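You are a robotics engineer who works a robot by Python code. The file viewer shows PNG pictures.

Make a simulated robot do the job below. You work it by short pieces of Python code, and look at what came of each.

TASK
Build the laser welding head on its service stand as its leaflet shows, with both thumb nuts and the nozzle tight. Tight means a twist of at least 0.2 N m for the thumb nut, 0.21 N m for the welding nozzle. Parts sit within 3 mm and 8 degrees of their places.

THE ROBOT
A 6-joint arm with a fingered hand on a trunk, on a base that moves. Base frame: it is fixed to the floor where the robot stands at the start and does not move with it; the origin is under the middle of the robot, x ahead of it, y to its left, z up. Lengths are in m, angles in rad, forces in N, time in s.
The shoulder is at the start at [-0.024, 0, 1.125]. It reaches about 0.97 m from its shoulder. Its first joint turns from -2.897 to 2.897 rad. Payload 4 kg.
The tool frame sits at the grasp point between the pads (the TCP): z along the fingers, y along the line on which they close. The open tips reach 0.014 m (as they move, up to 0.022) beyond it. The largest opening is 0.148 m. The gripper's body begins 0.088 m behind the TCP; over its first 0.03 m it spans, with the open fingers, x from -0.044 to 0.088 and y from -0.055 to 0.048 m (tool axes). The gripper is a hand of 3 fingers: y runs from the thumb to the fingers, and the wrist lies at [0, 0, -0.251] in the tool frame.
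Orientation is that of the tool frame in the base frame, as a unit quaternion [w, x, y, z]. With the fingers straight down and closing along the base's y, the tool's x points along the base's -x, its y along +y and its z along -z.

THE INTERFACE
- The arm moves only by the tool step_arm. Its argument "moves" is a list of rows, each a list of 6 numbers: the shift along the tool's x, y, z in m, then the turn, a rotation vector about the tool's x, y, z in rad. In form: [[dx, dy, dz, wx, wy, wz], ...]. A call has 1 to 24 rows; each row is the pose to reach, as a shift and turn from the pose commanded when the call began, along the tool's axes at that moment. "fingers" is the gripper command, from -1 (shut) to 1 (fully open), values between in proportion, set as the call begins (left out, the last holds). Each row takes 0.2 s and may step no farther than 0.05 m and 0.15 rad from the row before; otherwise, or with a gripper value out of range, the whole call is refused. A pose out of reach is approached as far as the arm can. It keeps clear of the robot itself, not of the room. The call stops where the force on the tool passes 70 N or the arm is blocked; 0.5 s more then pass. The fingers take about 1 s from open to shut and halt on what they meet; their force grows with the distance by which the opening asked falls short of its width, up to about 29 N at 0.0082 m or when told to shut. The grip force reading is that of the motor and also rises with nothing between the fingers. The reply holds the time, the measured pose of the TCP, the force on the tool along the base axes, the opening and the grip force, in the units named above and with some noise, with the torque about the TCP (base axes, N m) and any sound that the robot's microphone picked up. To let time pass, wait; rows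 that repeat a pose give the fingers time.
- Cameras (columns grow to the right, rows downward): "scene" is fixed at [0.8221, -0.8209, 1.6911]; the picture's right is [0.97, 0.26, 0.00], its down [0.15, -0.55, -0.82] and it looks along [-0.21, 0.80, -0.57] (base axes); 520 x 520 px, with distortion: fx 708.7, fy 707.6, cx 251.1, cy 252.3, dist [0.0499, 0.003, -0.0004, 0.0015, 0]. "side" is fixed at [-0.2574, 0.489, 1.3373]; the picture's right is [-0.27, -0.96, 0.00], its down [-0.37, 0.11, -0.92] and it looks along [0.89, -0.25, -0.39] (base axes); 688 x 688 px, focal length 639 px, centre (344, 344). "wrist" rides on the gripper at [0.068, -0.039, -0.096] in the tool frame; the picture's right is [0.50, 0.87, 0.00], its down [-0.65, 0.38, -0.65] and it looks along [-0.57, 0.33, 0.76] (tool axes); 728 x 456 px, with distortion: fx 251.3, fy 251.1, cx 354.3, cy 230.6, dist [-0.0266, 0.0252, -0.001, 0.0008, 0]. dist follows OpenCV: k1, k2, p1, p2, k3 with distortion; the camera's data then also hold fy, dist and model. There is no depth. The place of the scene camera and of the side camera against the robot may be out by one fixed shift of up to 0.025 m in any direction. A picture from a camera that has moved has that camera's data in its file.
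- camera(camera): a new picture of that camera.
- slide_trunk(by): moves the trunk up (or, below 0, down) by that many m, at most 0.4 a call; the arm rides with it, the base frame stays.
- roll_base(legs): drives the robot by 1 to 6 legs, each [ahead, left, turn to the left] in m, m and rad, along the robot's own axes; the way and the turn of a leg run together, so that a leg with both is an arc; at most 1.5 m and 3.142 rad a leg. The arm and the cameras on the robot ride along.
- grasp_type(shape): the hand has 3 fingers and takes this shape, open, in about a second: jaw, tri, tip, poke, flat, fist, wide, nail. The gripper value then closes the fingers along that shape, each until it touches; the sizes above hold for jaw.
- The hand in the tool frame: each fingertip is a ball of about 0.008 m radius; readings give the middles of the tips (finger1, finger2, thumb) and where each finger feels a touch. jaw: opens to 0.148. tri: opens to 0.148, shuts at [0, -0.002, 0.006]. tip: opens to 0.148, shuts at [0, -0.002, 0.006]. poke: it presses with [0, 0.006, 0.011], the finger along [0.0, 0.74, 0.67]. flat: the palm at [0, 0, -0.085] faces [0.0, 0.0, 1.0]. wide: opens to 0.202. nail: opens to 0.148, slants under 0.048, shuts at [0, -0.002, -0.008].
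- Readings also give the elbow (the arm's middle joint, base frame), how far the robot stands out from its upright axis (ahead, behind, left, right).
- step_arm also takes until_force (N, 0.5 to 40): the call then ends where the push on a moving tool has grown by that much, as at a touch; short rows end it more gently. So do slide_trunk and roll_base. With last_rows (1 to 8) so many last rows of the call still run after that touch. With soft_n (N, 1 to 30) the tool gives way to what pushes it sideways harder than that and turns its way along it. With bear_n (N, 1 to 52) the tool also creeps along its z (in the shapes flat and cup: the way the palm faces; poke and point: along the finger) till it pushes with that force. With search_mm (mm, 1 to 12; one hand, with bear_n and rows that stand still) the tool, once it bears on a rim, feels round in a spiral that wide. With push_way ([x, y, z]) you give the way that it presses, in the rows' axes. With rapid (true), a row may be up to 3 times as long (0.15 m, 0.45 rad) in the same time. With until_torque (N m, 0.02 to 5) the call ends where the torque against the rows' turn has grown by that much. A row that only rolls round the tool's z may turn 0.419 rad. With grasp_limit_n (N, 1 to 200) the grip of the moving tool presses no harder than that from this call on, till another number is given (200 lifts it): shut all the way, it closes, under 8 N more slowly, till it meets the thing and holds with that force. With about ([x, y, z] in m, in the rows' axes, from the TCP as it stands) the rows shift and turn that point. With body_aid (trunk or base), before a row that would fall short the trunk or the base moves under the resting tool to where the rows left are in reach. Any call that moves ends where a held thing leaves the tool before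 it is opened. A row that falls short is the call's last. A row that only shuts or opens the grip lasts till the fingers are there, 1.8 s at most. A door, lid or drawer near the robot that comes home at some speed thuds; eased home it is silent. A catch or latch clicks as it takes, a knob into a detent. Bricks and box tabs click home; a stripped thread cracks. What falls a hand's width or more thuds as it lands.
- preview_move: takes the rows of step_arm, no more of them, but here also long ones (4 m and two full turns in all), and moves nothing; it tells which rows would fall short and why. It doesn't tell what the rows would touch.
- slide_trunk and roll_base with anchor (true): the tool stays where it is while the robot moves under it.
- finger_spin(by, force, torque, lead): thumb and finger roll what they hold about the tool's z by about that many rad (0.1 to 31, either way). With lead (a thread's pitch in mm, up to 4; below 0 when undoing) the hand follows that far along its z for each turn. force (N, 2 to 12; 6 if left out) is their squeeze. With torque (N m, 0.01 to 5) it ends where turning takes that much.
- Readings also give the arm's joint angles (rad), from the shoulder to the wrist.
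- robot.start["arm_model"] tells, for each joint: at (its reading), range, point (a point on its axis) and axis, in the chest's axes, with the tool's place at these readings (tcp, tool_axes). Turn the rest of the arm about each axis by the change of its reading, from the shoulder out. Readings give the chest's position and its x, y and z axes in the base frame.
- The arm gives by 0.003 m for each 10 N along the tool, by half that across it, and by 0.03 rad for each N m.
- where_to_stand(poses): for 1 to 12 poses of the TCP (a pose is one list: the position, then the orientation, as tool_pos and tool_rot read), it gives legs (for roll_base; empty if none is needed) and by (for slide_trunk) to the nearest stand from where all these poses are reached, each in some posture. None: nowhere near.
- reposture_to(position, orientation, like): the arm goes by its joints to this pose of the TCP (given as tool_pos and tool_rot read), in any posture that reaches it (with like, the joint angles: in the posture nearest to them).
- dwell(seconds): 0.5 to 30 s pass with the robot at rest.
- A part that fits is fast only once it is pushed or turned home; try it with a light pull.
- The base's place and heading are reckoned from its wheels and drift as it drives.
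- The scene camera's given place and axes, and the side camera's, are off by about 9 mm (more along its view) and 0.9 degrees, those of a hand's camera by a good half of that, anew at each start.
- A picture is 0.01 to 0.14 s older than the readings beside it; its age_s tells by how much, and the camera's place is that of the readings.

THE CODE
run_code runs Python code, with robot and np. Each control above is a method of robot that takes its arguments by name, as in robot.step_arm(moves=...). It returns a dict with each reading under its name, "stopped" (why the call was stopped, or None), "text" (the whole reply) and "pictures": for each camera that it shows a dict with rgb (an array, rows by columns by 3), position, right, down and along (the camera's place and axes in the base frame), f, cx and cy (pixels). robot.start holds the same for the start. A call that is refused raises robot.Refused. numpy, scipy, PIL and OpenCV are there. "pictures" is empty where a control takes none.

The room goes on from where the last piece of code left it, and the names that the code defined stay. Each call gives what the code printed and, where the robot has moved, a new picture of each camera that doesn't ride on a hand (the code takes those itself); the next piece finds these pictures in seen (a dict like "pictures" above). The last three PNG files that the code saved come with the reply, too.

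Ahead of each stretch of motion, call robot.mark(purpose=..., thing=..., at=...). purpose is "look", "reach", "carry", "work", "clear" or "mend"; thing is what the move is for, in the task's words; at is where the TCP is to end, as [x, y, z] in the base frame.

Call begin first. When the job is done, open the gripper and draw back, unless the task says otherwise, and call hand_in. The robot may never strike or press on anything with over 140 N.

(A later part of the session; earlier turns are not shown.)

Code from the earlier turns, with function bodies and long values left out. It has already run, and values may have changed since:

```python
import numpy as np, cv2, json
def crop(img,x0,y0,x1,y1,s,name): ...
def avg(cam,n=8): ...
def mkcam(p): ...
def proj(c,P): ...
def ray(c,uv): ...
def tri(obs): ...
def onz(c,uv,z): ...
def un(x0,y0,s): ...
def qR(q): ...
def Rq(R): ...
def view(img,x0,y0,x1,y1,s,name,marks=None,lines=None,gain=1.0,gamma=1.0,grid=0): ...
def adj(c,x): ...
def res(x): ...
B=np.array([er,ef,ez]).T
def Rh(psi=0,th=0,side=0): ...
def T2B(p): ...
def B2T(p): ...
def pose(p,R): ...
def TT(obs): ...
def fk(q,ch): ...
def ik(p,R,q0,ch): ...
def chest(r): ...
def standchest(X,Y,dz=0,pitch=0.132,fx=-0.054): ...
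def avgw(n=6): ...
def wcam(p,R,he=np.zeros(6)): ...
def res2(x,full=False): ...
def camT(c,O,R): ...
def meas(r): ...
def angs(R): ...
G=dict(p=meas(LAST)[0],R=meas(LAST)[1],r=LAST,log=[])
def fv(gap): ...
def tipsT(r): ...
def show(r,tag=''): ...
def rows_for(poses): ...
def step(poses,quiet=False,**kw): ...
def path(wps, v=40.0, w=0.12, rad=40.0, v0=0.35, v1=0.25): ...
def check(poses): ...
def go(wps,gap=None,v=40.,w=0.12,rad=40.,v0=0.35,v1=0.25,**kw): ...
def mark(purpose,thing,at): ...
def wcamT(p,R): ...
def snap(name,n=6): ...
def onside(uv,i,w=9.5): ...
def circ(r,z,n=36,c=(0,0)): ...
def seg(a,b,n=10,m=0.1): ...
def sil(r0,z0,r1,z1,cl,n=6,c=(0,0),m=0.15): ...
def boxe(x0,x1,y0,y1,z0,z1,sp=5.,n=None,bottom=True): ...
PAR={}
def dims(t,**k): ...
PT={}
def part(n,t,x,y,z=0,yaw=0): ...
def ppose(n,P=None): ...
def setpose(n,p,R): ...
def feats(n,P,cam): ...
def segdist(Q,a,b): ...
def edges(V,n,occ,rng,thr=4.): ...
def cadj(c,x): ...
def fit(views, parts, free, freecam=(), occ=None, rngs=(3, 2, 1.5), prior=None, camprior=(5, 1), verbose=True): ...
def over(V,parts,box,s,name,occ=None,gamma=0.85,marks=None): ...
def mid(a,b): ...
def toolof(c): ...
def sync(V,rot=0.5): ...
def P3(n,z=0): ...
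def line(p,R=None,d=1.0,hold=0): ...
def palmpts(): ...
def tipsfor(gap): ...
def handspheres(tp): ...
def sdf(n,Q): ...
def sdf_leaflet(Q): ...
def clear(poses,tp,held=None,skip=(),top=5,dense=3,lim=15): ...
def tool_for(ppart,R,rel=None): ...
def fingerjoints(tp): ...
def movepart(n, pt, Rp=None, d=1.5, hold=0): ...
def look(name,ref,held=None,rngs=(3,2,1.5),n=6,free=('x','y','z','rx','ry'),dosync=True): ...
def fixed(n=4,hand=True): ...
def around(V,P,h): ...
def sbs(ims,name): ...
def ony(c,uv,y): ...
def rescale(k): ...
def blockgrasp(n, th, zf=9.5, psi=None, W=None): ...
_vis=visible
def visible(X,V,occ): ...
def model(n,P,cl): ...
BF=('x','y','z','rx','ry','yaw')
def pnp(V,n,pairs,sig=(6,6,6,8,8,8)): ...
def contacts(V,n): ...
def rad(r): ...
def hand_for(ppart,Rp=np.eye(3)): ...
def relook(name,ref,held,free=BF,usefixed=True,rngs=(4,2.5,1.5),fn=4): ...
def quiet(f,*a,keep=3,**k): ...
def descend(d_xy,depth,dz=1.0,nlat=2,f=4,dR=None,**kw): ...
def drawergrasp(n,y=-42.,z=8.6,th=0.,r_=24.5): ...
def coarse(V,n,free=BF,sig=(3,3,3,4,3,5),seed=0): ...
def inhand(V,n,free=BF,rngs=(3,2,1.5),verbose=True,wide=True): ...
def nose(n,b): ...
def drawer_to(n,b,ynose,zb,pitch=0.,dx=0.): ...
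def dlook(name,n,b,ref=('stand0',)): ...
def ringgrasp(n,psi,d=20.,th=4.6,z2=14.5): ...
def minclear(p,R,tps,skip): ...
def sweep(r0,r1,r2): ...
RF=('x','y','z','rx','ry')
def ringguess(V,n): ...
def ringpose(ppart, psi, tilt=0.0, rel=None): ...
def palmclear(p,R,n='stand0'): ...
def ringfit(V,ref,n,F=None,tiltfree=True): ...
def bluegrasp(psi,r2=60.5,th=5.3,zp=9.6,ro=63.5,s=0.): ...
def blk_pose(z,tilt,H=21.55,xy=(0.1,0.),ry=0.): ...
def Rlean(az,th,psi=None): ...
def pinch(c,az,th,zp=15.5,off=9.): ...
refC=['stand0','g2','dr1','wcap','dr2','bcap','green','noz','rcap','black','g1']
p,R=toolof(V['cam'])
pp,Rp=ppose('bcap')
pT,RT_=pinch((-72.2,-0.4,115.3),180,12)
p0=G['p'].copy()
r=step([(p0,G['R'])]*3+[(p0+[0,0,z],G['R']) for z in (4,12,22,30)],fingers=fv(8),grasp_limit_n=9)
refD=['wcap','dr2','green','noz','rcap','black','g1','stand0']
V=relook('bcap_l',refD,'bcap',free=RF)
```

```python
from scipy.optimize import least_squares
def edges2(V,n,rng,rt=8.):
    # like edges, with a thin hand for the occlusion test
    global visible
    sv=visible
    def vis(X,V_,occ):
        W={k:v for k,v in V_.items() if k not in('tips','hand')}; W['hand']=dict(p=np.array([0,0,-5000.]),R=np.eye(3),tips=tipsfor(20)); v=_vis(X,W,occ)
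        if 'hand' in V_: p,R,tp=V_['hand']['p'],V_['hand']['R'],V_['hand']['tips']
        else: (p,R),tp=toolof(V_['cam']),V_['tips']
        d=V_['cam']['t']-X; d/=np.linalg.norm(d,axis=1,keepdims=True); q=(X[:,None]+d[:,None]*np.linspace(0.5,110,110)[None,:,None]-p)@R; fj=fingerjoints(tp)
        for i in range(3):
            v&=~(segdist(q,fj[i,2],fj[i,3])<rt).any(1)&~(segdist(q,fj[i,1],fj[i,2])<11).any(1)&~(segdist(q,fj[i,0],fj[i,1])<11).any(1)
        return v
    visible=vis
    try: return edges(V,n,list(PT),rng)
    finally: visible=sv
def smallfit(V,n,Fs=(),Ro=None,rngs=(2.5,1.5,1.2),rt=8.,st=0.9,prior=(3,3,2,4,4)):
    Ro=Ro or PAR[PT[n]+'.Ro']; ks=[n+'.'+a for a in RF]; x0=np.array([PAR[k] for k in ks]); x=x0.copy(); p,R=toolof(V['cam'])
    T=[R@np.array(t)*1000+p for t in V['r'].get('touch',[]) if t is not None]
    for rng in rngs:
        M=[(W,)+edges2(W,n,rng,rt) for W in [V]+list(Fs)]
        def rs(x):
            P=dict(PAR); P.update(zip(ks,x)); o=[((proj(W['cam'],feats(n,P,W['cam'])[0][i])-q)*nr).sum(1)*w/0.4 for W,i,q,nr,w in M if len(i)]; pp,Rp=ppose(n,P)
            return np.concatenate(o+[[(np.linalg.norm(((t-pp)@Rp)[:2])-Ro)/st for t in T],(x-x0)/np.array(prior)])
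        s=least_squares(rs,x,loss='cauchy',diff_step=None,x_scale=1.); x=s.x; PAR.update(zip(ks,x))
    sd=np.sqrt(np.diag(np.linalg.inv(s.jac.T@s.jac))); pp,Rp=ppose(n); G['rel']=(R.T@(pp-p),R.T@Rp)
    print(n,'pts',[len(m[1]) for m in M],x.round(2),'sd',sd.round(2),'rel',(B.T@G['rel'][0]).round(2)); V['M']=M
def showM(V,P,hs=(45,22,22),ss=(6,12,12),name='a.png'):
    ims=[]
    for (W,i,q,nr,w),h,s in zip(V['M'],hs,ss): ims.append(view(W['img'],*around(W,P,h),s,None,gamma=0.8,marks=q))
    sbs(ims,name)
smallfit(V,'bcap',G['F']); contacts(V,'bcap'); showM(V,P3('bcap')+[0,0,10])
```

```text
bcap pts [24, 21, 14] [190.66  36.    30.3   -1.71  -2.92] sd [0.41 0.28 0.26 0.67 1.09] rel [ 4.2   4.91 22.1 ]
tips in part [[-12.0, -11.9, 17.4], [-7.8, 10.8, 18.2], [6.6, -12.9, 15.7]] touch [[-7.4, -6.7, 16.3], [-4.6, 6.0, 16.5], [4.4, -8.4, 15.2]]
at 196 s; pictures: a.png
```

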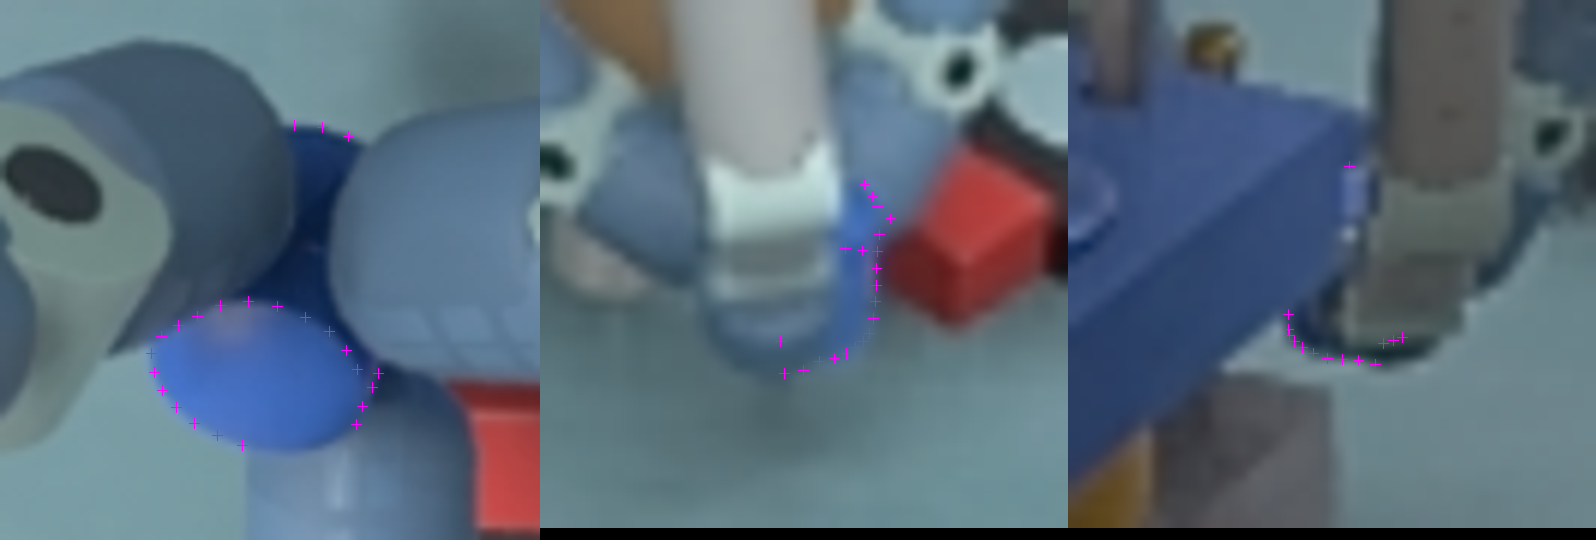

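```python
def pinpos(b,s):
    pb,Rb=ppose(b); return pb+Rb@np.array([s*PAR['ear.px'],0,PAR['ear.H']])
pin=pinpos('bl',-1); print(pin)
pS,RS=ringpose(pin,-30); print(pS.round(1),angs(RS),palmclear(pS,RS))
tp_=np.array(G['r']['fingertips'])*1000
print(clear([(pS+[0,0,20],RS),(pS,RS)],tp_,top=5,skip=('bcap',)))
pH=pS+[0,0,14.6+7]
wps=[((178,10,100),G['R']),((120,-105,160),Rh(-5,8,8)),((-50,-115,172),RS),((-95,-45,176),RS),(pH+[-2,-1,12],RS),(pH,RS)]
ps=path(wps); print(check(ps)); print(clear(ps,tp_,held='bcap',top=5,lim=30))
```

```text
[-72.2086  -0.4281 115.1944]
[-82.3  -3.7 135.6] [-30.     8.05   7.67] 5.2
t1-bl 2.0@1; t2-bl 2.7@1; palm-stand0 5.2@0; t0-bl 5.4@1; d1-bl 8.2@1
{'n': 15, 'err': np.float64(0.0), 'margin': array([2.4 , 1.13, 0.48, 2.56, 0.72, 1.63]), 'q6': np.float64(0.79), 'dq': np.float64(0.28), 'end': array([-0.39,  0.05,  1.67, -0.29,  1.25, -0.07])}
palm-stand0 5.2@14; HELD-bl 8.5@14; f1-stand0 11.4@11; HELD-stand0 15.5@14; t2-bl 16.6@14
at 196 s; pictures: none, as the robot has not moved
```

```python
wps=[((178,10,100),G['R']),((120,-108,160),Rh(-5,8,8)),((-55,-120,172),RS),((-105,-45,176),RS),(pH+[-6,-1,10],RS),(pH+[-1,0,0],RS)]
mark('carry','blue cap',pS)
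r=go(wps,v=36)
refL=['stand0','g2','dr1','bl','tp','ycap','nut2','bush2','gold']
V=look('bcap_hov',refL)
p,R=toolof(V['cam']); setpose('bcap',p+R@G['rel'][0],R@G['rel'][1]); G['F']=fixed(6)
smallfit(V,'bcap',G['F'],prior=(1,1,1,2,2)); contacts(V,'bcap'); showM(V,P3('bcap')+[0,0,5])
print(P3('bcap')-pin, palmclear(G['p'],G['R']))
sbs([over(V,refL+['bcap'],(200,80,520,350),2.5,None)]+[over(F,['bl'],around(F,pin+[0,0,20],28),8,None) for F in G['F']],'b.png')
```

```text
t 200.1 p [-81.    0.4 157.2] ang [-30.12   8.17   7.81] cmd [-83.3  -3.7 157.2] F [ 0.3 -0.3  1. ] M [-0.01 -0.02  0.  ] gap 16.0 ff 3.9 stop None {'touch': [None, [-0.0139, 0.0043, 0.006], [-0.0044, -0.01, 0.0055]], "joints allow a turn about the tool's z of": [2.967, -2.793]}
bcap_hov meas [-81.    0.4 157.2] [-30.12   8.17   7.81] from cam [-82.6  -0.2 156.8] [-30.06   8.15   7.75] cmd [-83.3  -3.7 157.2] [-30.     8.05   7.67]
n 585 med 0.21 
  cam 0 [-0.59 -0.09  0.02  0.09 -0.23  0.22] [0.22 0.16 0.11 0.04 0.06 0.02]
vision [-83.19  -2.   157.47] [-29.84   8.31   7.9 ] minus meas [-2.17 -2.35  0.24] minus cmd [0.06 1.74 0.22]
bcap pts [26, 31, 24] [-72.71   1.85 137.18   0.66   0.8 ] sd [0.36 0.41 0.18 0.98 1.04] rel [ 4.27  5.49 22.09]
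tips in part [[-12.9, -13.4, 15.5], [-7.7, 10.9, 16.8], [6.9, -13.8, 15.3]] touch [None, [-4.2, 6.0, 16.8], [4.8, -8.6, 16.3]]
[-0.5009  2.2758 21.9822] 5.9
at 200 s; pictures: scene, side, a.png, b.png
```

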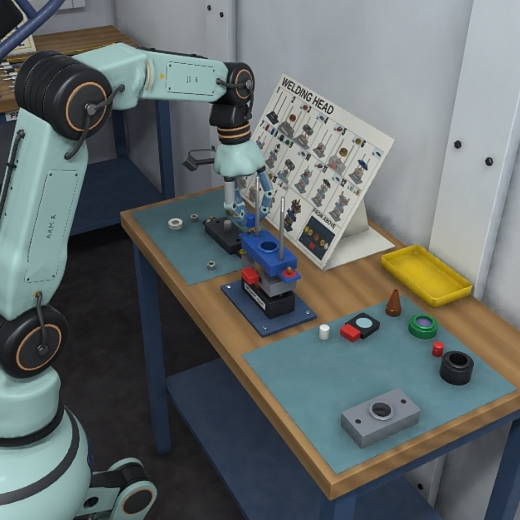

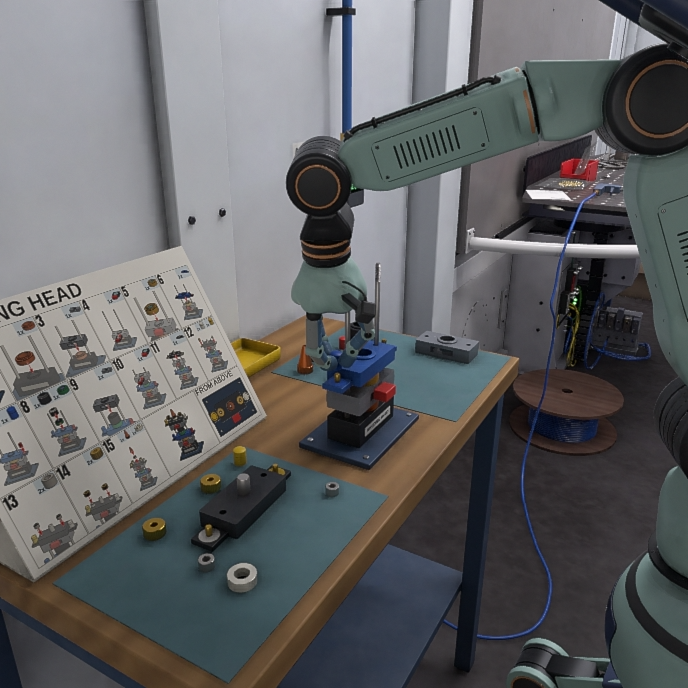

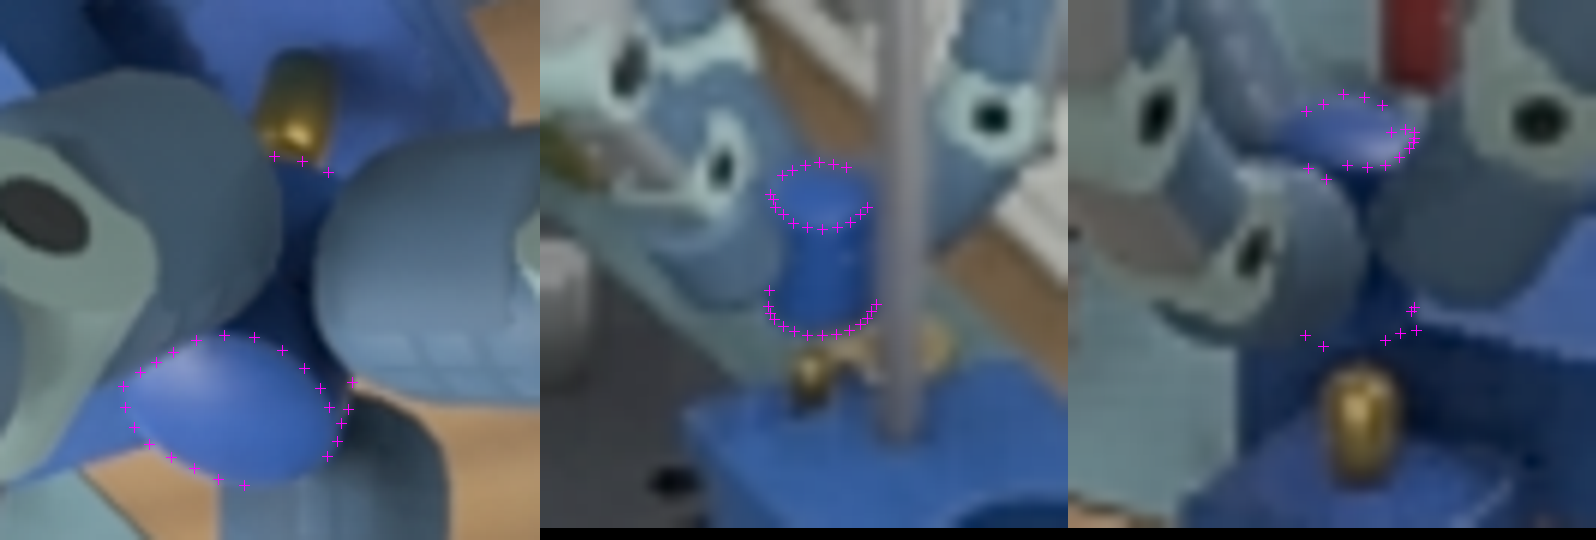

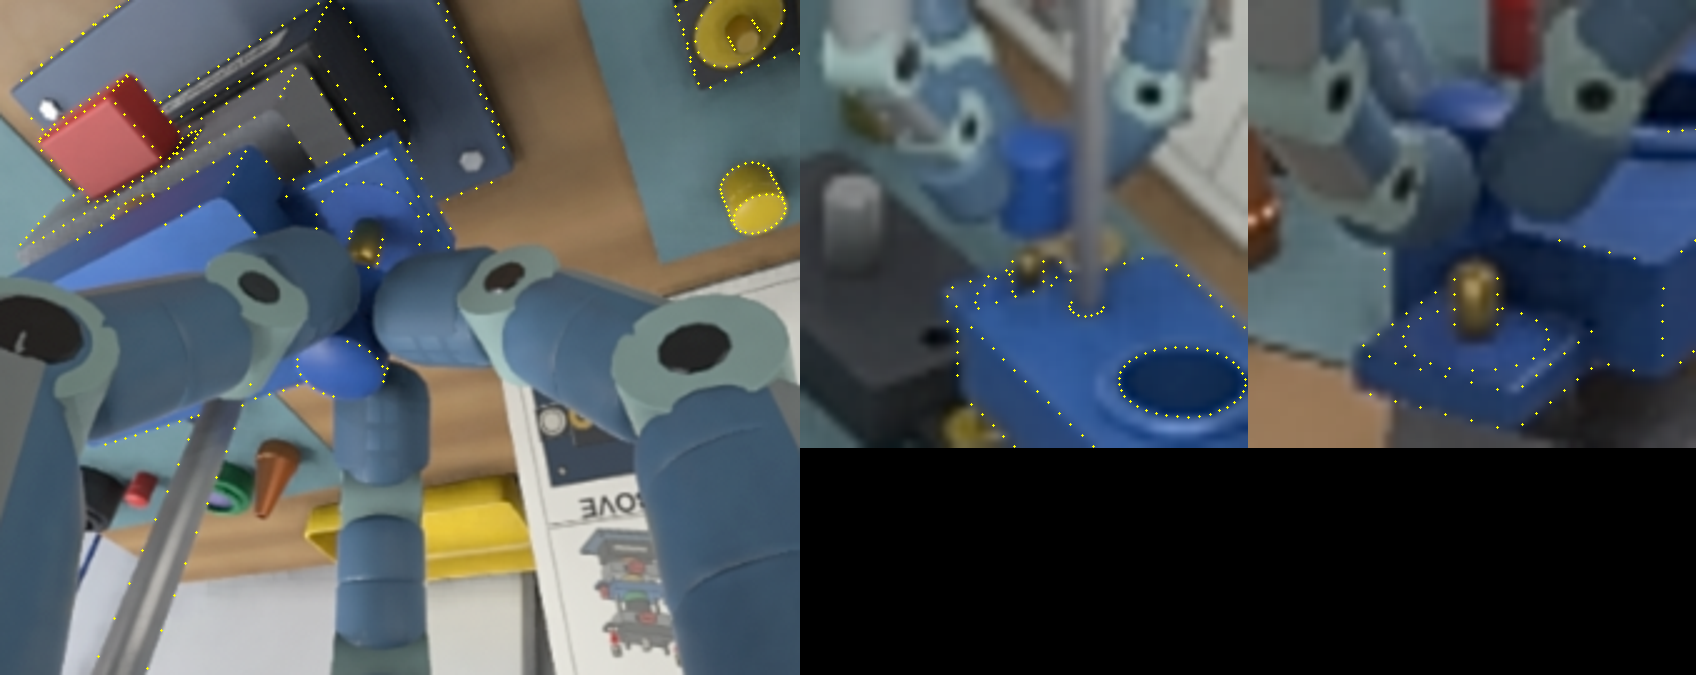

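```python
def capcheck(name,n,pin,ref,show_=True):
    V=look(name,ref); p,R=toolof(V['cam']); setpose(n,p+R@G['rel'][0],R@G['rel'][1]); G['F']=fixed(6)
    smallfit(V,n,G['F'],prior=(1,1,1,2,2))
    if show_: showM(V,P3(n)+[0,0,5])
    print('off',(P3(n)-pin).round(2),'palm',palmclear(G['p'],G['R'])); return V
p0=G['p'].copy()
r=step([(p0+[0.3,-1.0,-1.5],G['R']),(p0+[0.4,-1.6,-3.5],G['R']),(p0+[0.4,-1.6,-5.2],G['R'])],until_force=3)
V=capcheck('bcap_h2','bcap',pin,refL)
```

```text
t 201.1 p [-81.8  -3.5 150.6] ang [-30.12   8.13   7.91] cmd [-82.8  -3.6 152.3] F [-0.1  0.5 -0.1] M [ 0.01 -0.04 -0.01] gap 16.4 ff 3.6 stop None {'touch': [None, [-0.0134, 0.0041, 0.0061], [-0.0037, -0.009, 0.0061]], "joints allow a turn about the tool's z of": [2.967, -2.793]}
bcap_h2 meas [-81.8  -3.5 150.6] [-30.12   8.13   7.91] from cam [-82.4  -2.7 149.8] [-30.14   8.22   7.72] cmd [-82.8  -3.6 152.3] [-29.95   8.22   7.82]
n 570 med 0.21 
  cam 0 [-0.66 -1.77  0.24  0.11 -0.15  0.21] [0.24 0.17 0.12 0.05 0.06 0.02]
vision [-83.21  -4.81 151.94] [-29.87   8.36   7.89] minus meas [-1.39 -1.33  1.32] minus cmd [-0.41 -1.21 -0.33]
bcap pts [28, 41, 32] [-72.3   -0.71 131.77   1.99   0.56] sd [0.31 0.29 0.19 0.76 0.81] rel [ 4.52  5.92 22.07]
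off [-0.09 -0.28 16.58] palm 7.0
at 201 s; pictures: scene, side, a.png
```

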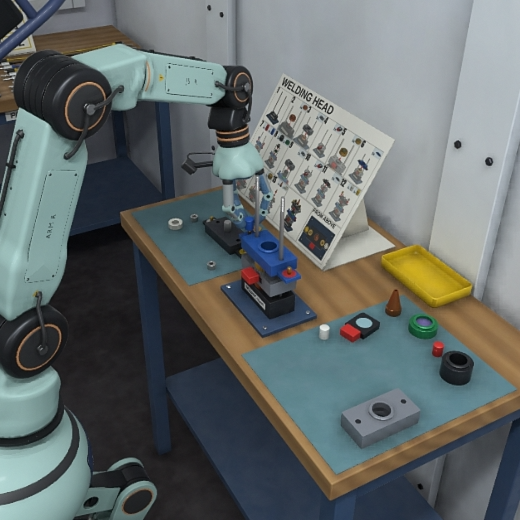

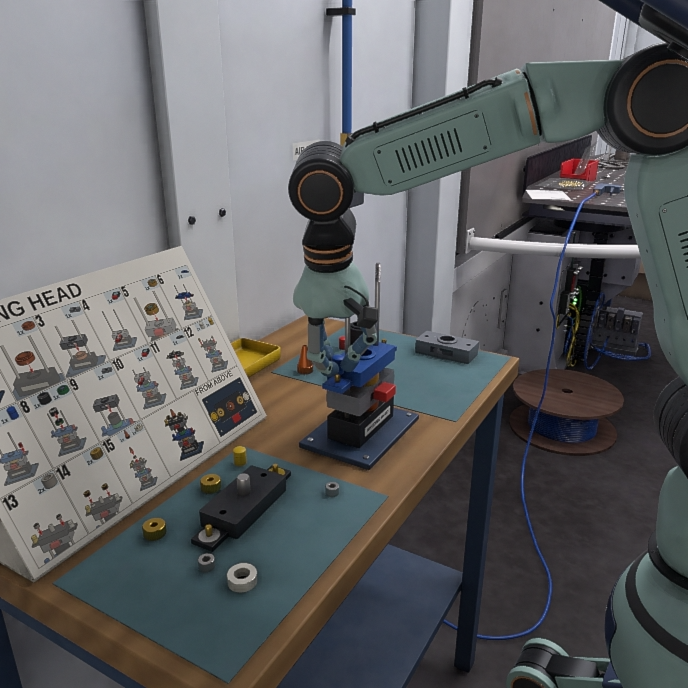

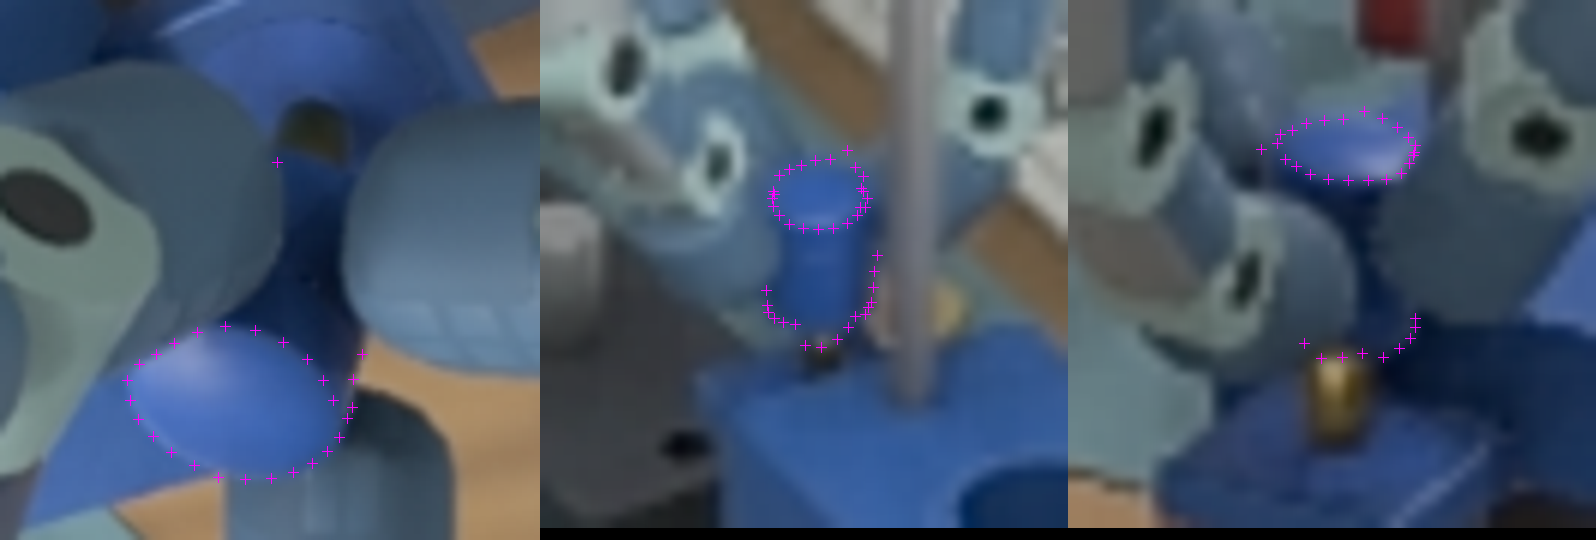

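```python
r=descend((0,0.3),17,dz=1.2,f=2.5)
print(r['text']); print(rad(r))
V=capcheck('bcap_d','bcap',pin,refL); contacts(V,'bcap')
```

```text
t 205.0 p [-80.   -2.7 134.5] ang [-30.12   8.28   7.85] cmd [-83.2  -4.5 134.9] F [-0.2 -0.8  1.3] M [ 0.01 -0.03  0.  ] gap 16.8 ff 4.8 stop None {'touch': [None, [-0.013, 0.004, 0.006], [-0.0036, -0.01, 0.0061]], "joints allow a turn about the tool's z of": [2.967, -2.793]}
t: 205.0
tool_pos: [0.5081, 0.2872, 0.9581]
tool_rot: [0.092, 0.137, 0.986, -0.036]
force: [-0.7, -0.4, 1.3]
moment: [-0.01, -0.03, 0.0]
finger_gap: 0.0168
finger_force: 4.8
shape: jaw
fingertips: [[0.0067, 0.0032, 0.0019], [-0.0162, 0.0101, 0.0051], [-0.0009, -0.0143, 0.0046]]
touch: [-, [-0.013, 0.004, 0.006], [-0.0036, -0.01, 0.0061]]
joint angles: [-0.387, 0.063, 0.0, 1.712, -0.298, 1.196, -0.058]
elbow: [0.3282, 0.0063, 1.3036]
joints allow a turn about the tool's z of: [2.967, -2.793]
trunk travel left (down, up): [-0.105, 0.212]
robot x, y, heading: [0.2701, -0.0781, 0.743]
stands out: [0.479, 0.318, 0.34, 0.26]
chest position: [0.2228, -0.1196, 0.961]
chest axes: [[0.7191, 0.6612, -0.2137], [-0.6769, 0.7361, 0.0], [0.1573, 0.1446, 0.9769]]
[[7.4, -0.6, 1.9], [19.1, -0.6, 5.1], [14.3, -0.9, 4.6]]
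bcap_d meas [-80.   -2.7 134.5] [-30.12   8.28   7.85] from cam [-81.9  -2.6 134.7] [-30.03   8.24   7.86] cmd [-83.2  -4.5 134.9] [-29.97   8.28   7.85]
n 537 med 0.25 
  cam 0 [ 0.27 -0.81  1.08 -0.    0.03  0.2 ] [0.26 0.18 0.13 0.06 0.07 0.02]
vision [-82.31  -4.41 135.87] [-29.84   8.25   7.83] minus meas [-2.32 -1.66  1.34] minus cmd [0.9  0.1  0.93]
bcap pts [26, 25, 28] [-71.71  -0.82 116.59   1.57  -1.53] sd [0.37 0.35 0.2  0.9  1.01] rel [ 4.66  5.49 21.1 ]
off [ 0.5  -0.4   1.39] palm 6.0
tips in part [[-12.0, -12.7, 16.6], [-8.4, 11.2, 16.5], [7.3, -13.0, 16.0]] touch [None, [-4.1, 5.8, 15.5], [4.7, -8.6, 14.7]]
at 205 s; pictures: scene, side, a.png
```

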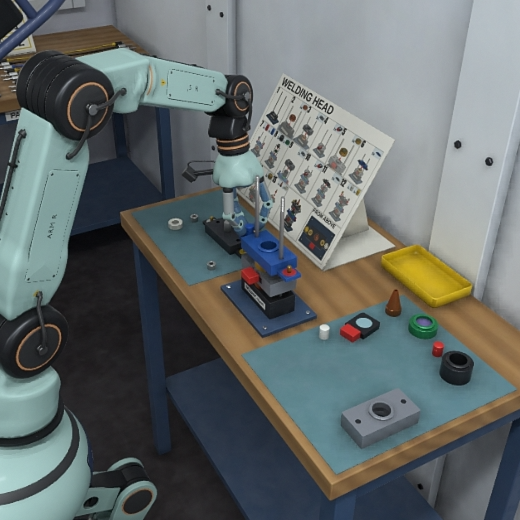

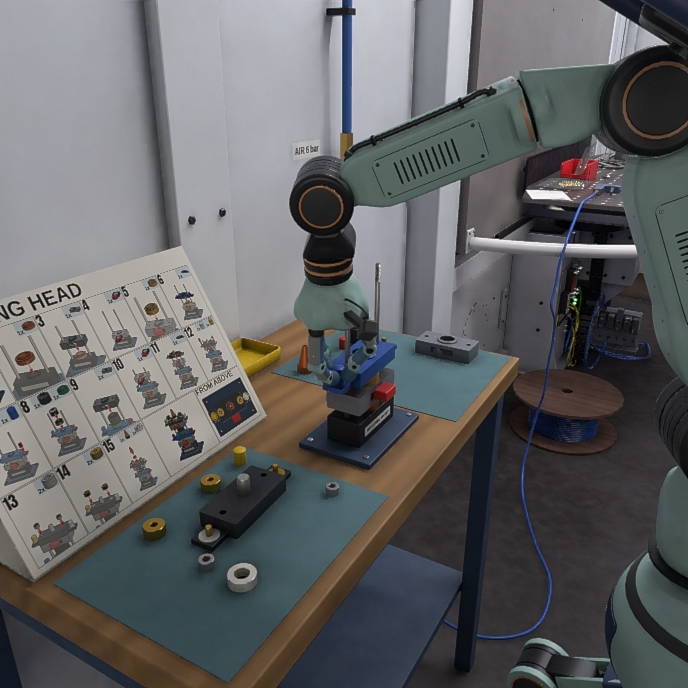

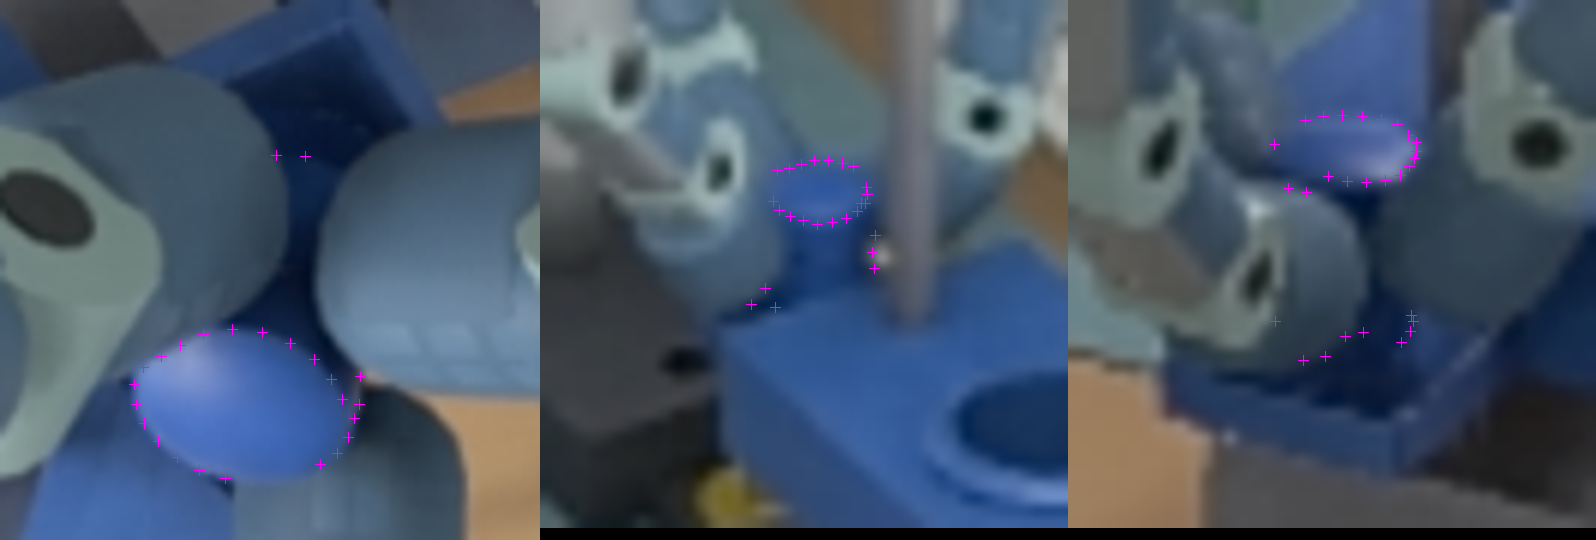

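```python
mark('work','blue cap',G['p']-[0,0,2])
r=step([(G['p']-[0,0,0.3],G['R']),(G['p']-[0,0,0.6],G['R']),(G['p']-[0,0,0.9],G['R'])],fingers=-1,grasp_limit_n=14); print(rad(r))
r=descend((0,0),7,dz=0.7,nlat=1,f=10)
print(r['text']); print(rad(r))
V=capcheck('bcap_p','bcap',pin,refL); contacts(V,'bcap')
```

```text
t 206.1 p [-80.9  -2.8 133.7] ang [-30.12   8.28   7.85] cmd [-82.3  -4.4 135. ] F [-0.9  0.1  2. ] M [ 0.02 -0.11 -0.01] gap 16.8 ff 14.2 stop None {'touch': [[-0.0028, -0.0002, 0.0021], [-0.0128, 0.0052, 0.0054], [-0.0035, -0.0087, 0.006]], "joints allow a turn about the tool's z of": [2.967, -2.967]}
[[4.1, 0.3, 0.6], [18.1, -0.7, 5.3], [12.8, -0.1, 5.5]]
 t 208.6 p [-81.4  -3.8 129.8] ang [-30.12   8.47   7.68] cmd [-82.3  -4.4 128. ] F [-1.3  1.3  8.9] M [-0.01 -0.11  0.03] gap 16.2 ff 13.5 stop None {'touch': [[-0.0023, -0.0013, 0.0018], [-0.0147, 0.0049, 0.005], [-0.0027, -0.0092, 0.0053]], "joints allow a turn about the tool's z of": [2.967, -2.967], 'heard': 'snap'}
t: 208.6
tool_pos: [0.5064, 0.2875, 0.9534]
tool_rot: [0.093, 0.137, 0.986, -0.034]
force: [0.0, 1.8, 8.9]
moment: [-0.08, -0.07, 0.03]
finger_gap: 0.0162
finger_force: 13.5
shape: jaw
fingertips: [[0.0032, 0.002, 0.0001], [-0.0168, 0.009, 0.0052], [-0.0001, -0.0128, 0.0055]]
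touch: [[-0.0023, -0.0013, 0.0018], [-0.0147, 0.0049, 0.005], [-0.0027, -0.0092, 0.0053]]
joint angles: [-0.389, 0.065, 0.0, 1.724, -0.304, 1.18, -0.051]
elbow: [0.3292, 0.0088, 1.3064]
joints allow a turn about the tool's z of: [2.967, -2.967]
trunk travel left (down, up): [-0.105, 0.212]
robot x, y, heading: [0.2701, -0.078, 0.743]
stands out: [0.479, 0.318, 0.341, 0.26]
chest position: [0.2226, -0.1196, 0.961]
chest axes: [[0.7191, 0.6613, -0.2135], [-0.6769, 0.7361, -0.0002], [0.157, 0.1446, 0.9769]]
heard: snap
[[3.8, 0.1, 0.1], [19.0, 0.6, 5.2], [12.8, -0.1, 5.5]]
bcap_p meas [-81.4  -3.8 129.8] [-30.12   8.47   7.68] from cam [-82.8  -2.5 129.8] [-30.     8.4    7.74] cmd [-82.3  -4.4 128. ] [-29.94   8.26   7.84]
n 507 med 0.25 
  cam 0 [-0.85 -1.31  2.19  0.1  -0.15  0.23] [0.27 0.19 0.14 0.06 0.07 0.02]
vision [-83.11  -4.87 131.13] [-29.8    8.54   7.84] minus meas [-1.72 -1.12  1.31] minus cmd [-0.8  -0.46  3.17]
bcap pts [19, 23, 16] [-71.75  -1.18 113.57   1.31  -2.12] sd [0.4  0.42 0.2  1.03 1.1 ] rel [ 5.49  6.09 19.59]
off [ 0.45 -0.75 -1.62] palm 7.1
tips in part [[-10.0, -10.8, 17.4], [-7.6, 10.7, 15.1], [5.3, -13.5, 13.2]] touch [[-4.6, -7.1, 16.7], [-4.7, 7.1, 15.1], [3.1, -9.7, 13.6]]
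at 209 s; pictures: scene, side, a.png
```

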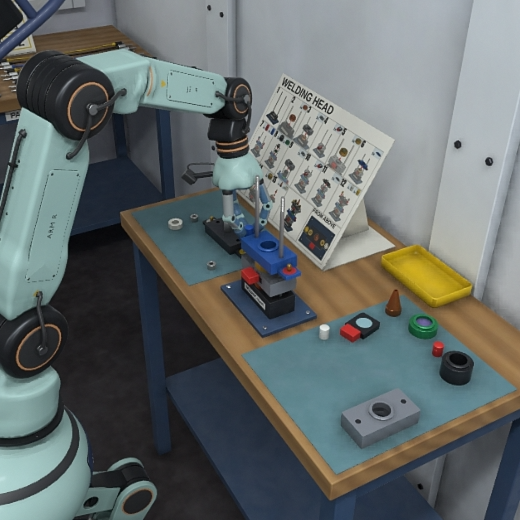

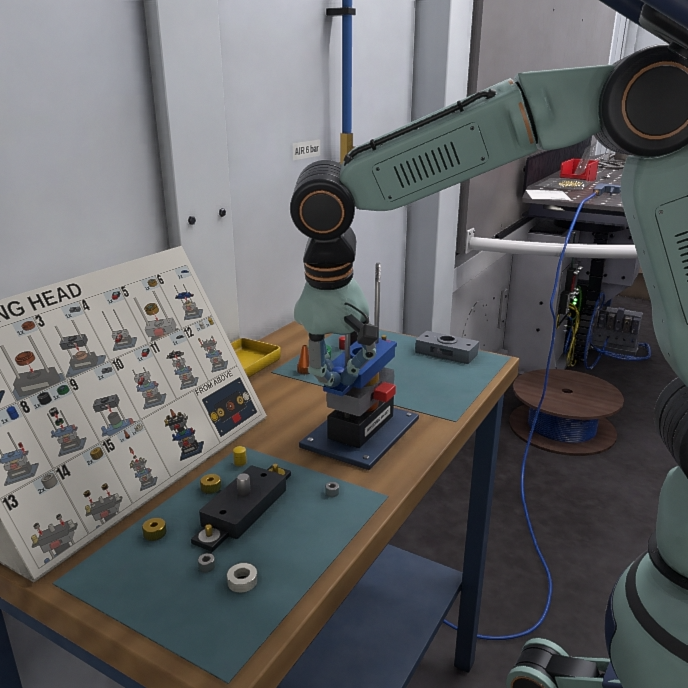

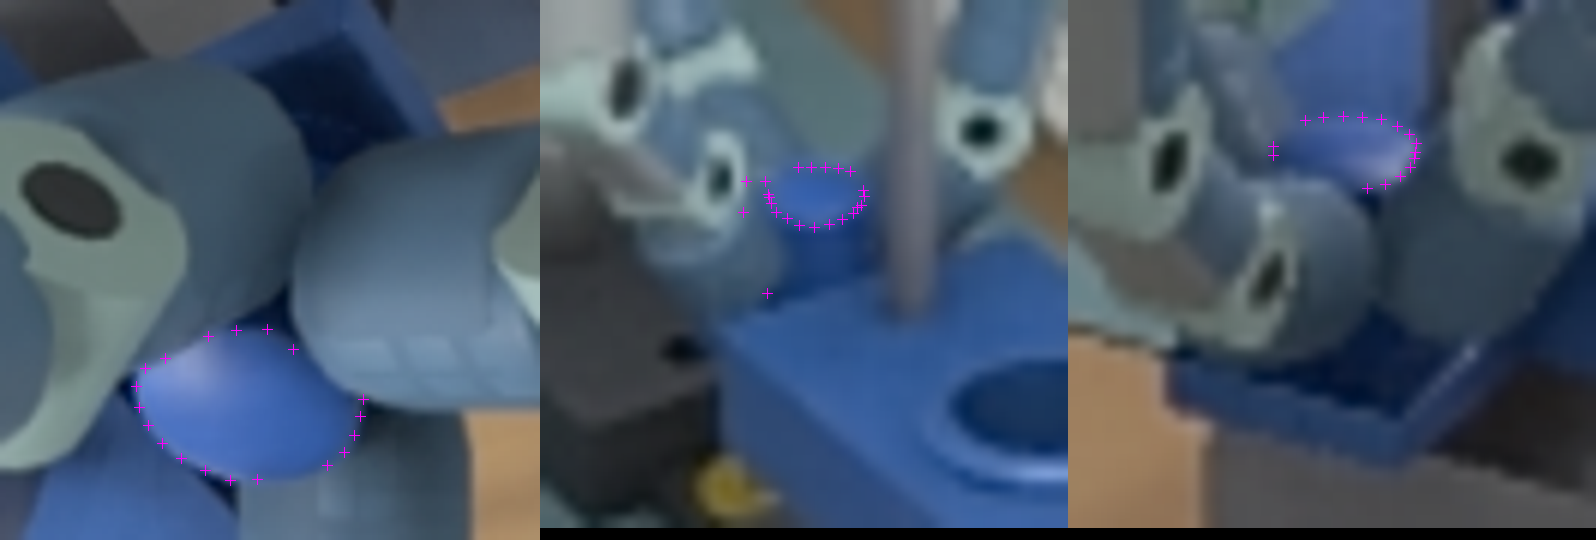

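```python
p0=G['p'].copy()
r=step([(p0+[0,0,z],G['R']) for z in (2,4,5.5,7,8,8,8)])
V=capcheck('bcap_pull','bcap',pin,['stand0','g2','dr1','tp','ycap','nut2','bush2'])
sv=dict(PAR); fit([(V,['bl'])]+[(F,['bl']) for F in G['F']],None,['bl.'+a for a in BF],rngs=(2.5,1.5,1.2)); print('cap over ear',(P3('bcap')-pinpos('bl',-1)).round(2))
```

```text
t 210.5 p [-80.9  -3.5 133.7] ang [-30.01   8.06   7.77] cmd [-83.1  -4.9 139.1] F [0.7 0.9 1.2] M [ 0.   -0.04  0.03] gap 16.4 ff 7.9 stop None {'mean force': [0.34, 0.7, 1.47], 'touch': [None, [-0.0139, 0.0045, 0.0052], [-0.0027, -0.0095, 0.0049]], "joints allow a turn about the tool's z of": [2.967, -2.967]}
bcap_pull meas [-80.9  -3.5 133.7] [-30.01   8.06   7.77] from cam [-82.3  -2.6 133.4] [-30.04   8.24   7.76] cmd [-83.1  -4.9 139.1] [-29.91   8.46   7.8 ]
n 485 med 0.25 
  cam 0 [-0.39 -1.   -2.21  0.02 -0.15  0.19] [0.28 0.2  0.15 0.06 0.08 0.02]
vision [-82.91  -4.95 134.86] [-29.8    8.35   7.89] minus meas [-2.01 -1.41  1.13] minus cmd [ 0.2  -0.08 -4.28]
bcap pts [20, 23, 27] [-71.07  -1.29 116.07  -0.01  -2.11] sd [0.35 0.39 0.21 0.95 0.88] rel [ 5.74  6.18 20.86]
off [ 1.14 -0.86  0.88] palm 6.8
n 363 med 0.13 bl.x=0.46(0.17) bl.y=0.03(0.13) bl.z=108.12(0.10) bl.rx=0.03(0.25) bl.ry=-0.72(0.15) bl.yaw=1.07(0.13)
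cap over ear [0.5  0.02 1.57]
at 210 s; pictures: scene, side, a.png
```

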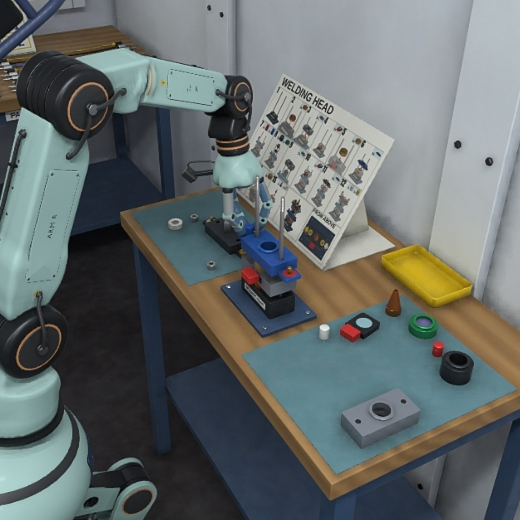

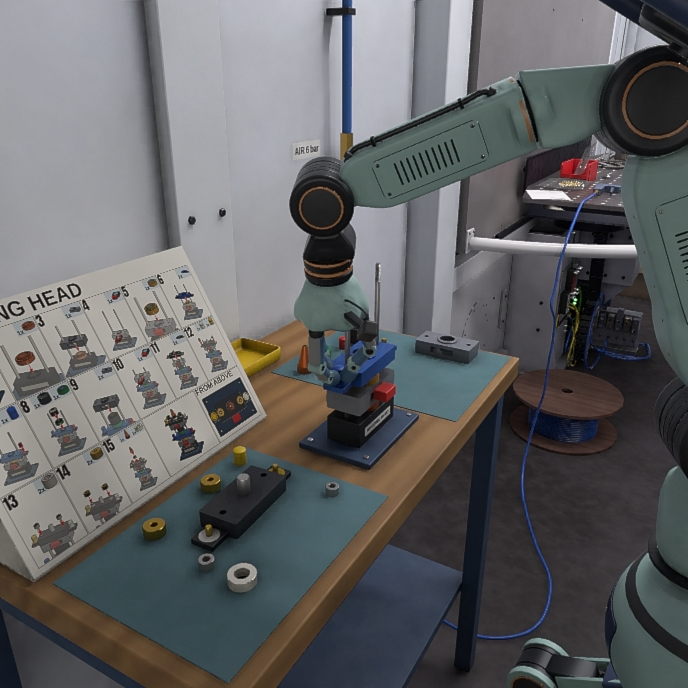

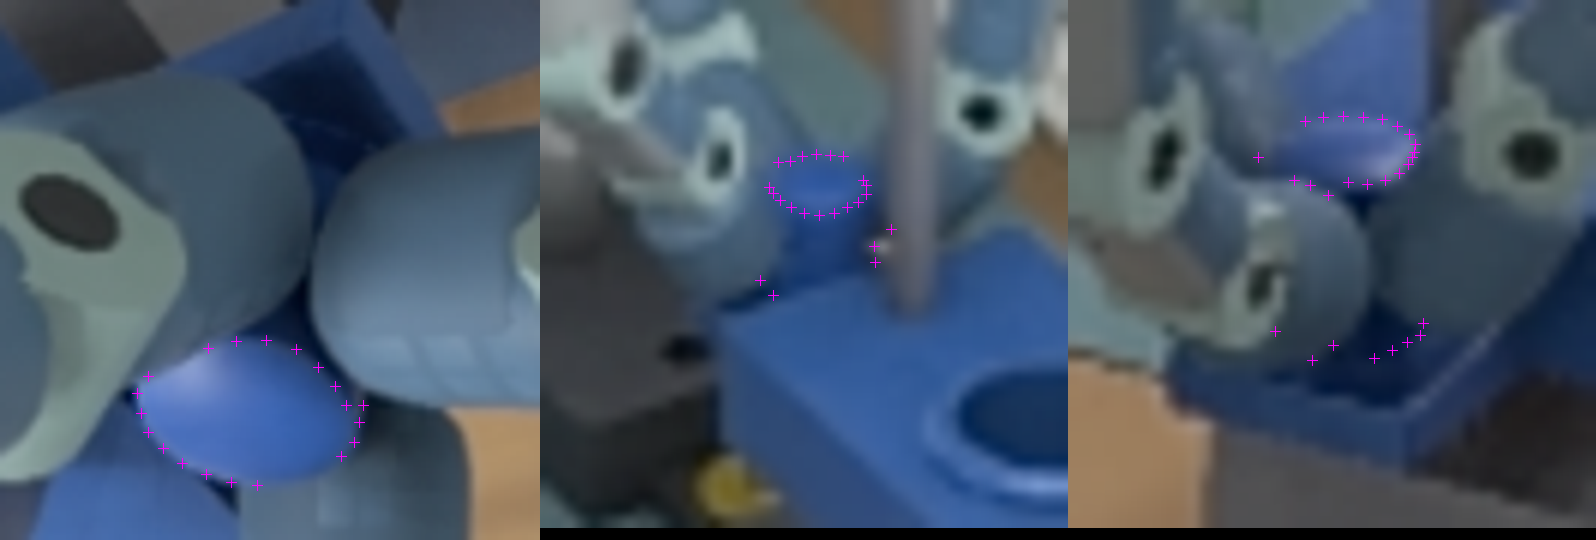

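```python
p0=G['p'].copy()
r=step([(p0+[0,0,z],G['R']) for z in (1.5,3,4,4,4)])
V=capcheck('bcap_pull','bcap',pin,['stand0','g2','dr1','tp','ycap','nut2','bush2'])
fit([(V,['bl'])]+[(F,['bl']) for F in G['F']],None,['bl.'+a for a in BF],rngs=(2.5,1.5,1.2)); print('cap over ear',(P3('bcap')-pinpos('bl',-1)).round(2))
```

```text
t 211.6 p [-81.3  -3.8 137.7] ang [-30.01   8.21   7.71] cmd [-82.9  -5.  138.9] F [-0.8 -0.1 -0.6] M [-0.04 -0.01 -0.02] gap 16.2 ff 6.5 stop None {'mean force': [-0.04, 0.16, -1.58], 'touch': [None, [-0.0133, 0.0047, 0.0055], [-0.0039, -0.0097, 0.0056]], "joints allow a turn about the tool's z of": [2.967, -2.793]}
bcap_pull meas [-81.3  -3.8 137.7] [-30.01   8.21   7.71] from cam [-82.8  -1.8 136.9] [-30.04   8.18   7.74] cmd [-82.9  -5.  138.9] [-29.89   8.3    7.83]
n 491 med 0.23 
  cam 0 [ 0.04 -0.62 -0.05  0.   -0.07  0.13] [0.29 0.2  0.15 0.06 0.08 0.02]
vision [-82.58  -4.6  138.26] [-29.85   8.27   7.83] minus meas [-1.25 -0.78  0.53] minus cmd [ 0.33  0.35 -0.6 ]
bcap pts [22, 27, 24] [-70.52  -0.7  118.32  -0.36  -1.42] sd [0.4  0.43 0.22 1.08 1.08] rel [ 5.66  6.37 22.04]
off [ 1.69 -0.27  3.12] palm 6.2
n 360 med 0.13 bl.x=-0.04(0.18) bl.y=0.07(0.13) bl.z=108.46(0.10) bl.rx=0.11(0.25) bl.ry=1.15(0.16) bl.yaw=1.07(0.14)
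cap over ear [1.3  0.6  1.13]
at 212 s; pictures: scene, side, a.png
```

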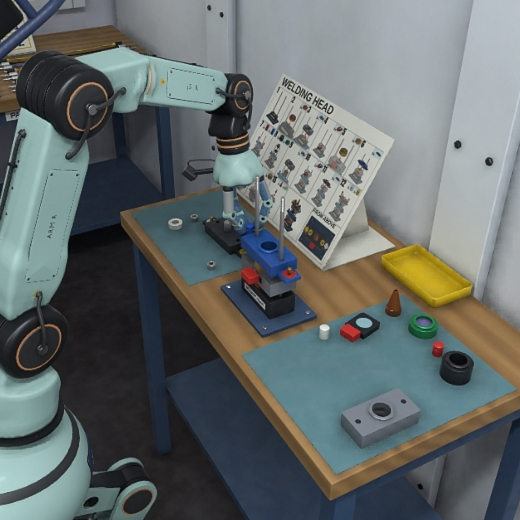

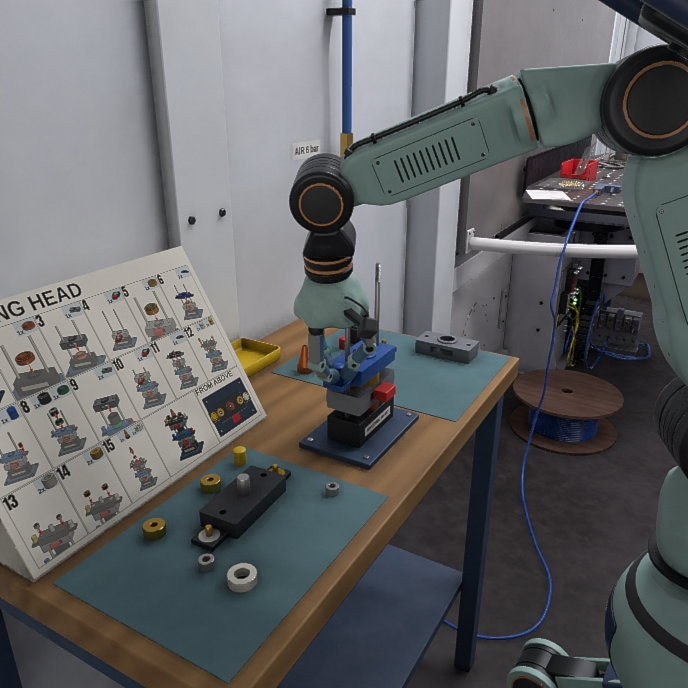

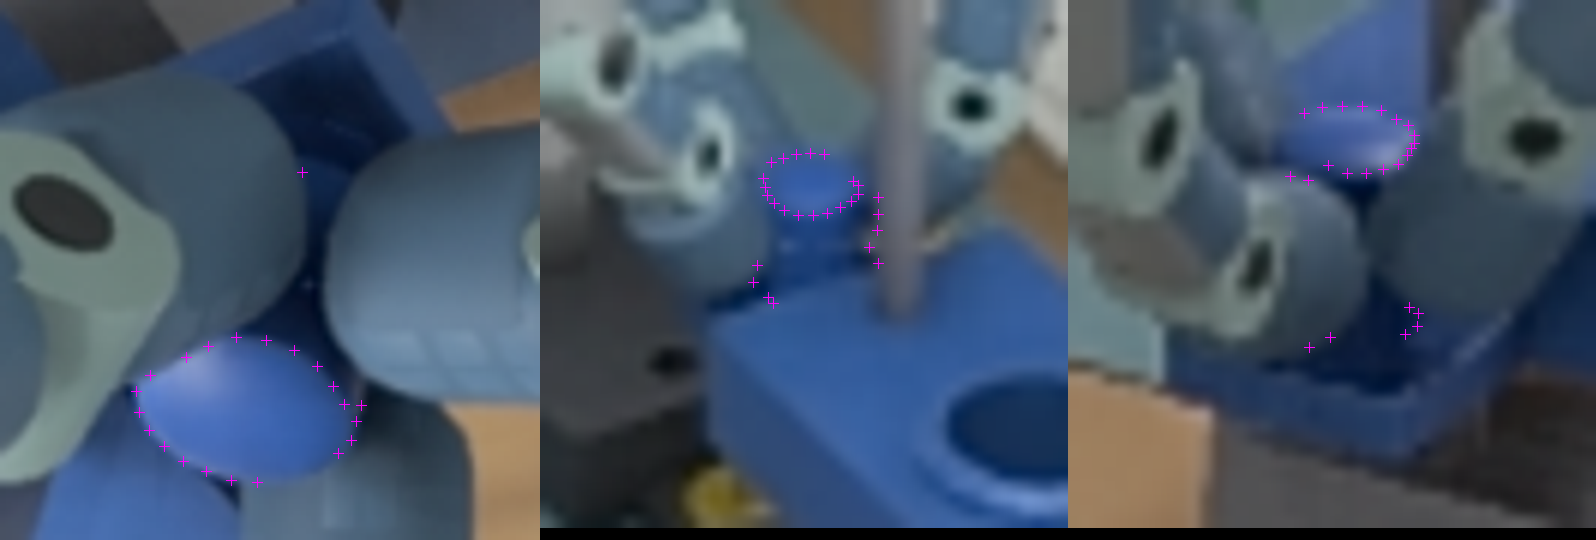

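```python
PAR.update({'bl.z':107.95,'bl.rx':0,'bl.ry':0}); setpose('bcap',pinpos('bl',-1)+[0,0,1],np.eye(3))
pg,Rg=pinch(P3('rcap'),45,11.5,zp=16.8)
p0,R0=G['p'].copy(),G['R'].copy()
rel_rows=[(p0+[0,0,-2.2],R0),(p0+[0,0,-2.2],R0)]
sv=G['p'],G['R']; G['p'],G['R']=rel_rows[-1]
wps=[(p0+[-4,0,24],R0),((-112,-50,172),R0),((-50,-130,175),Rlean(170,10)),((110,-130,170),Rlean(130,10)),((235,20,140),Rlean(75,11)),(pg+[0,-10,70],Rg),(pg+[0,0,45],Rg),(pg+[0,0,24],Rg)]
ps=path(wps,w=0.13); G['p'],G['R']=sv
print(check(ps)); print(clear(ps,34,top=6,lim=30)); print(clear([(pg+[0,0,24],Rg),(pg,Rg)],32,top=6,dense=6))
```

```text
{'n': 26, 'err': np.float64(0.0462), 'margin': array([2.37, 1.06, 0.3 , 2.56, 0.11, 1.58]), 'q6': np.float64(1.2), 'dq': np.float64(0.4), 'end': array([0.41, 1.  , 0.33, 0.15, 1.76, 1.42])}
t1-bcap 5.0@0; palm-stand0 8.1@0; t2-bcap 8.8@0; t0-black 10.6@25; t1-black 11.5@25; d0-black 11.6@25
t0-mat 2.3@1; t2-rcap 3.8@1; t1-rcap 3.8@1; d1-black 5.1@1; f1-black 5.5@1; d0-mat 7.2@1
at 212 s; pictures: none, as the robot has not moved
```

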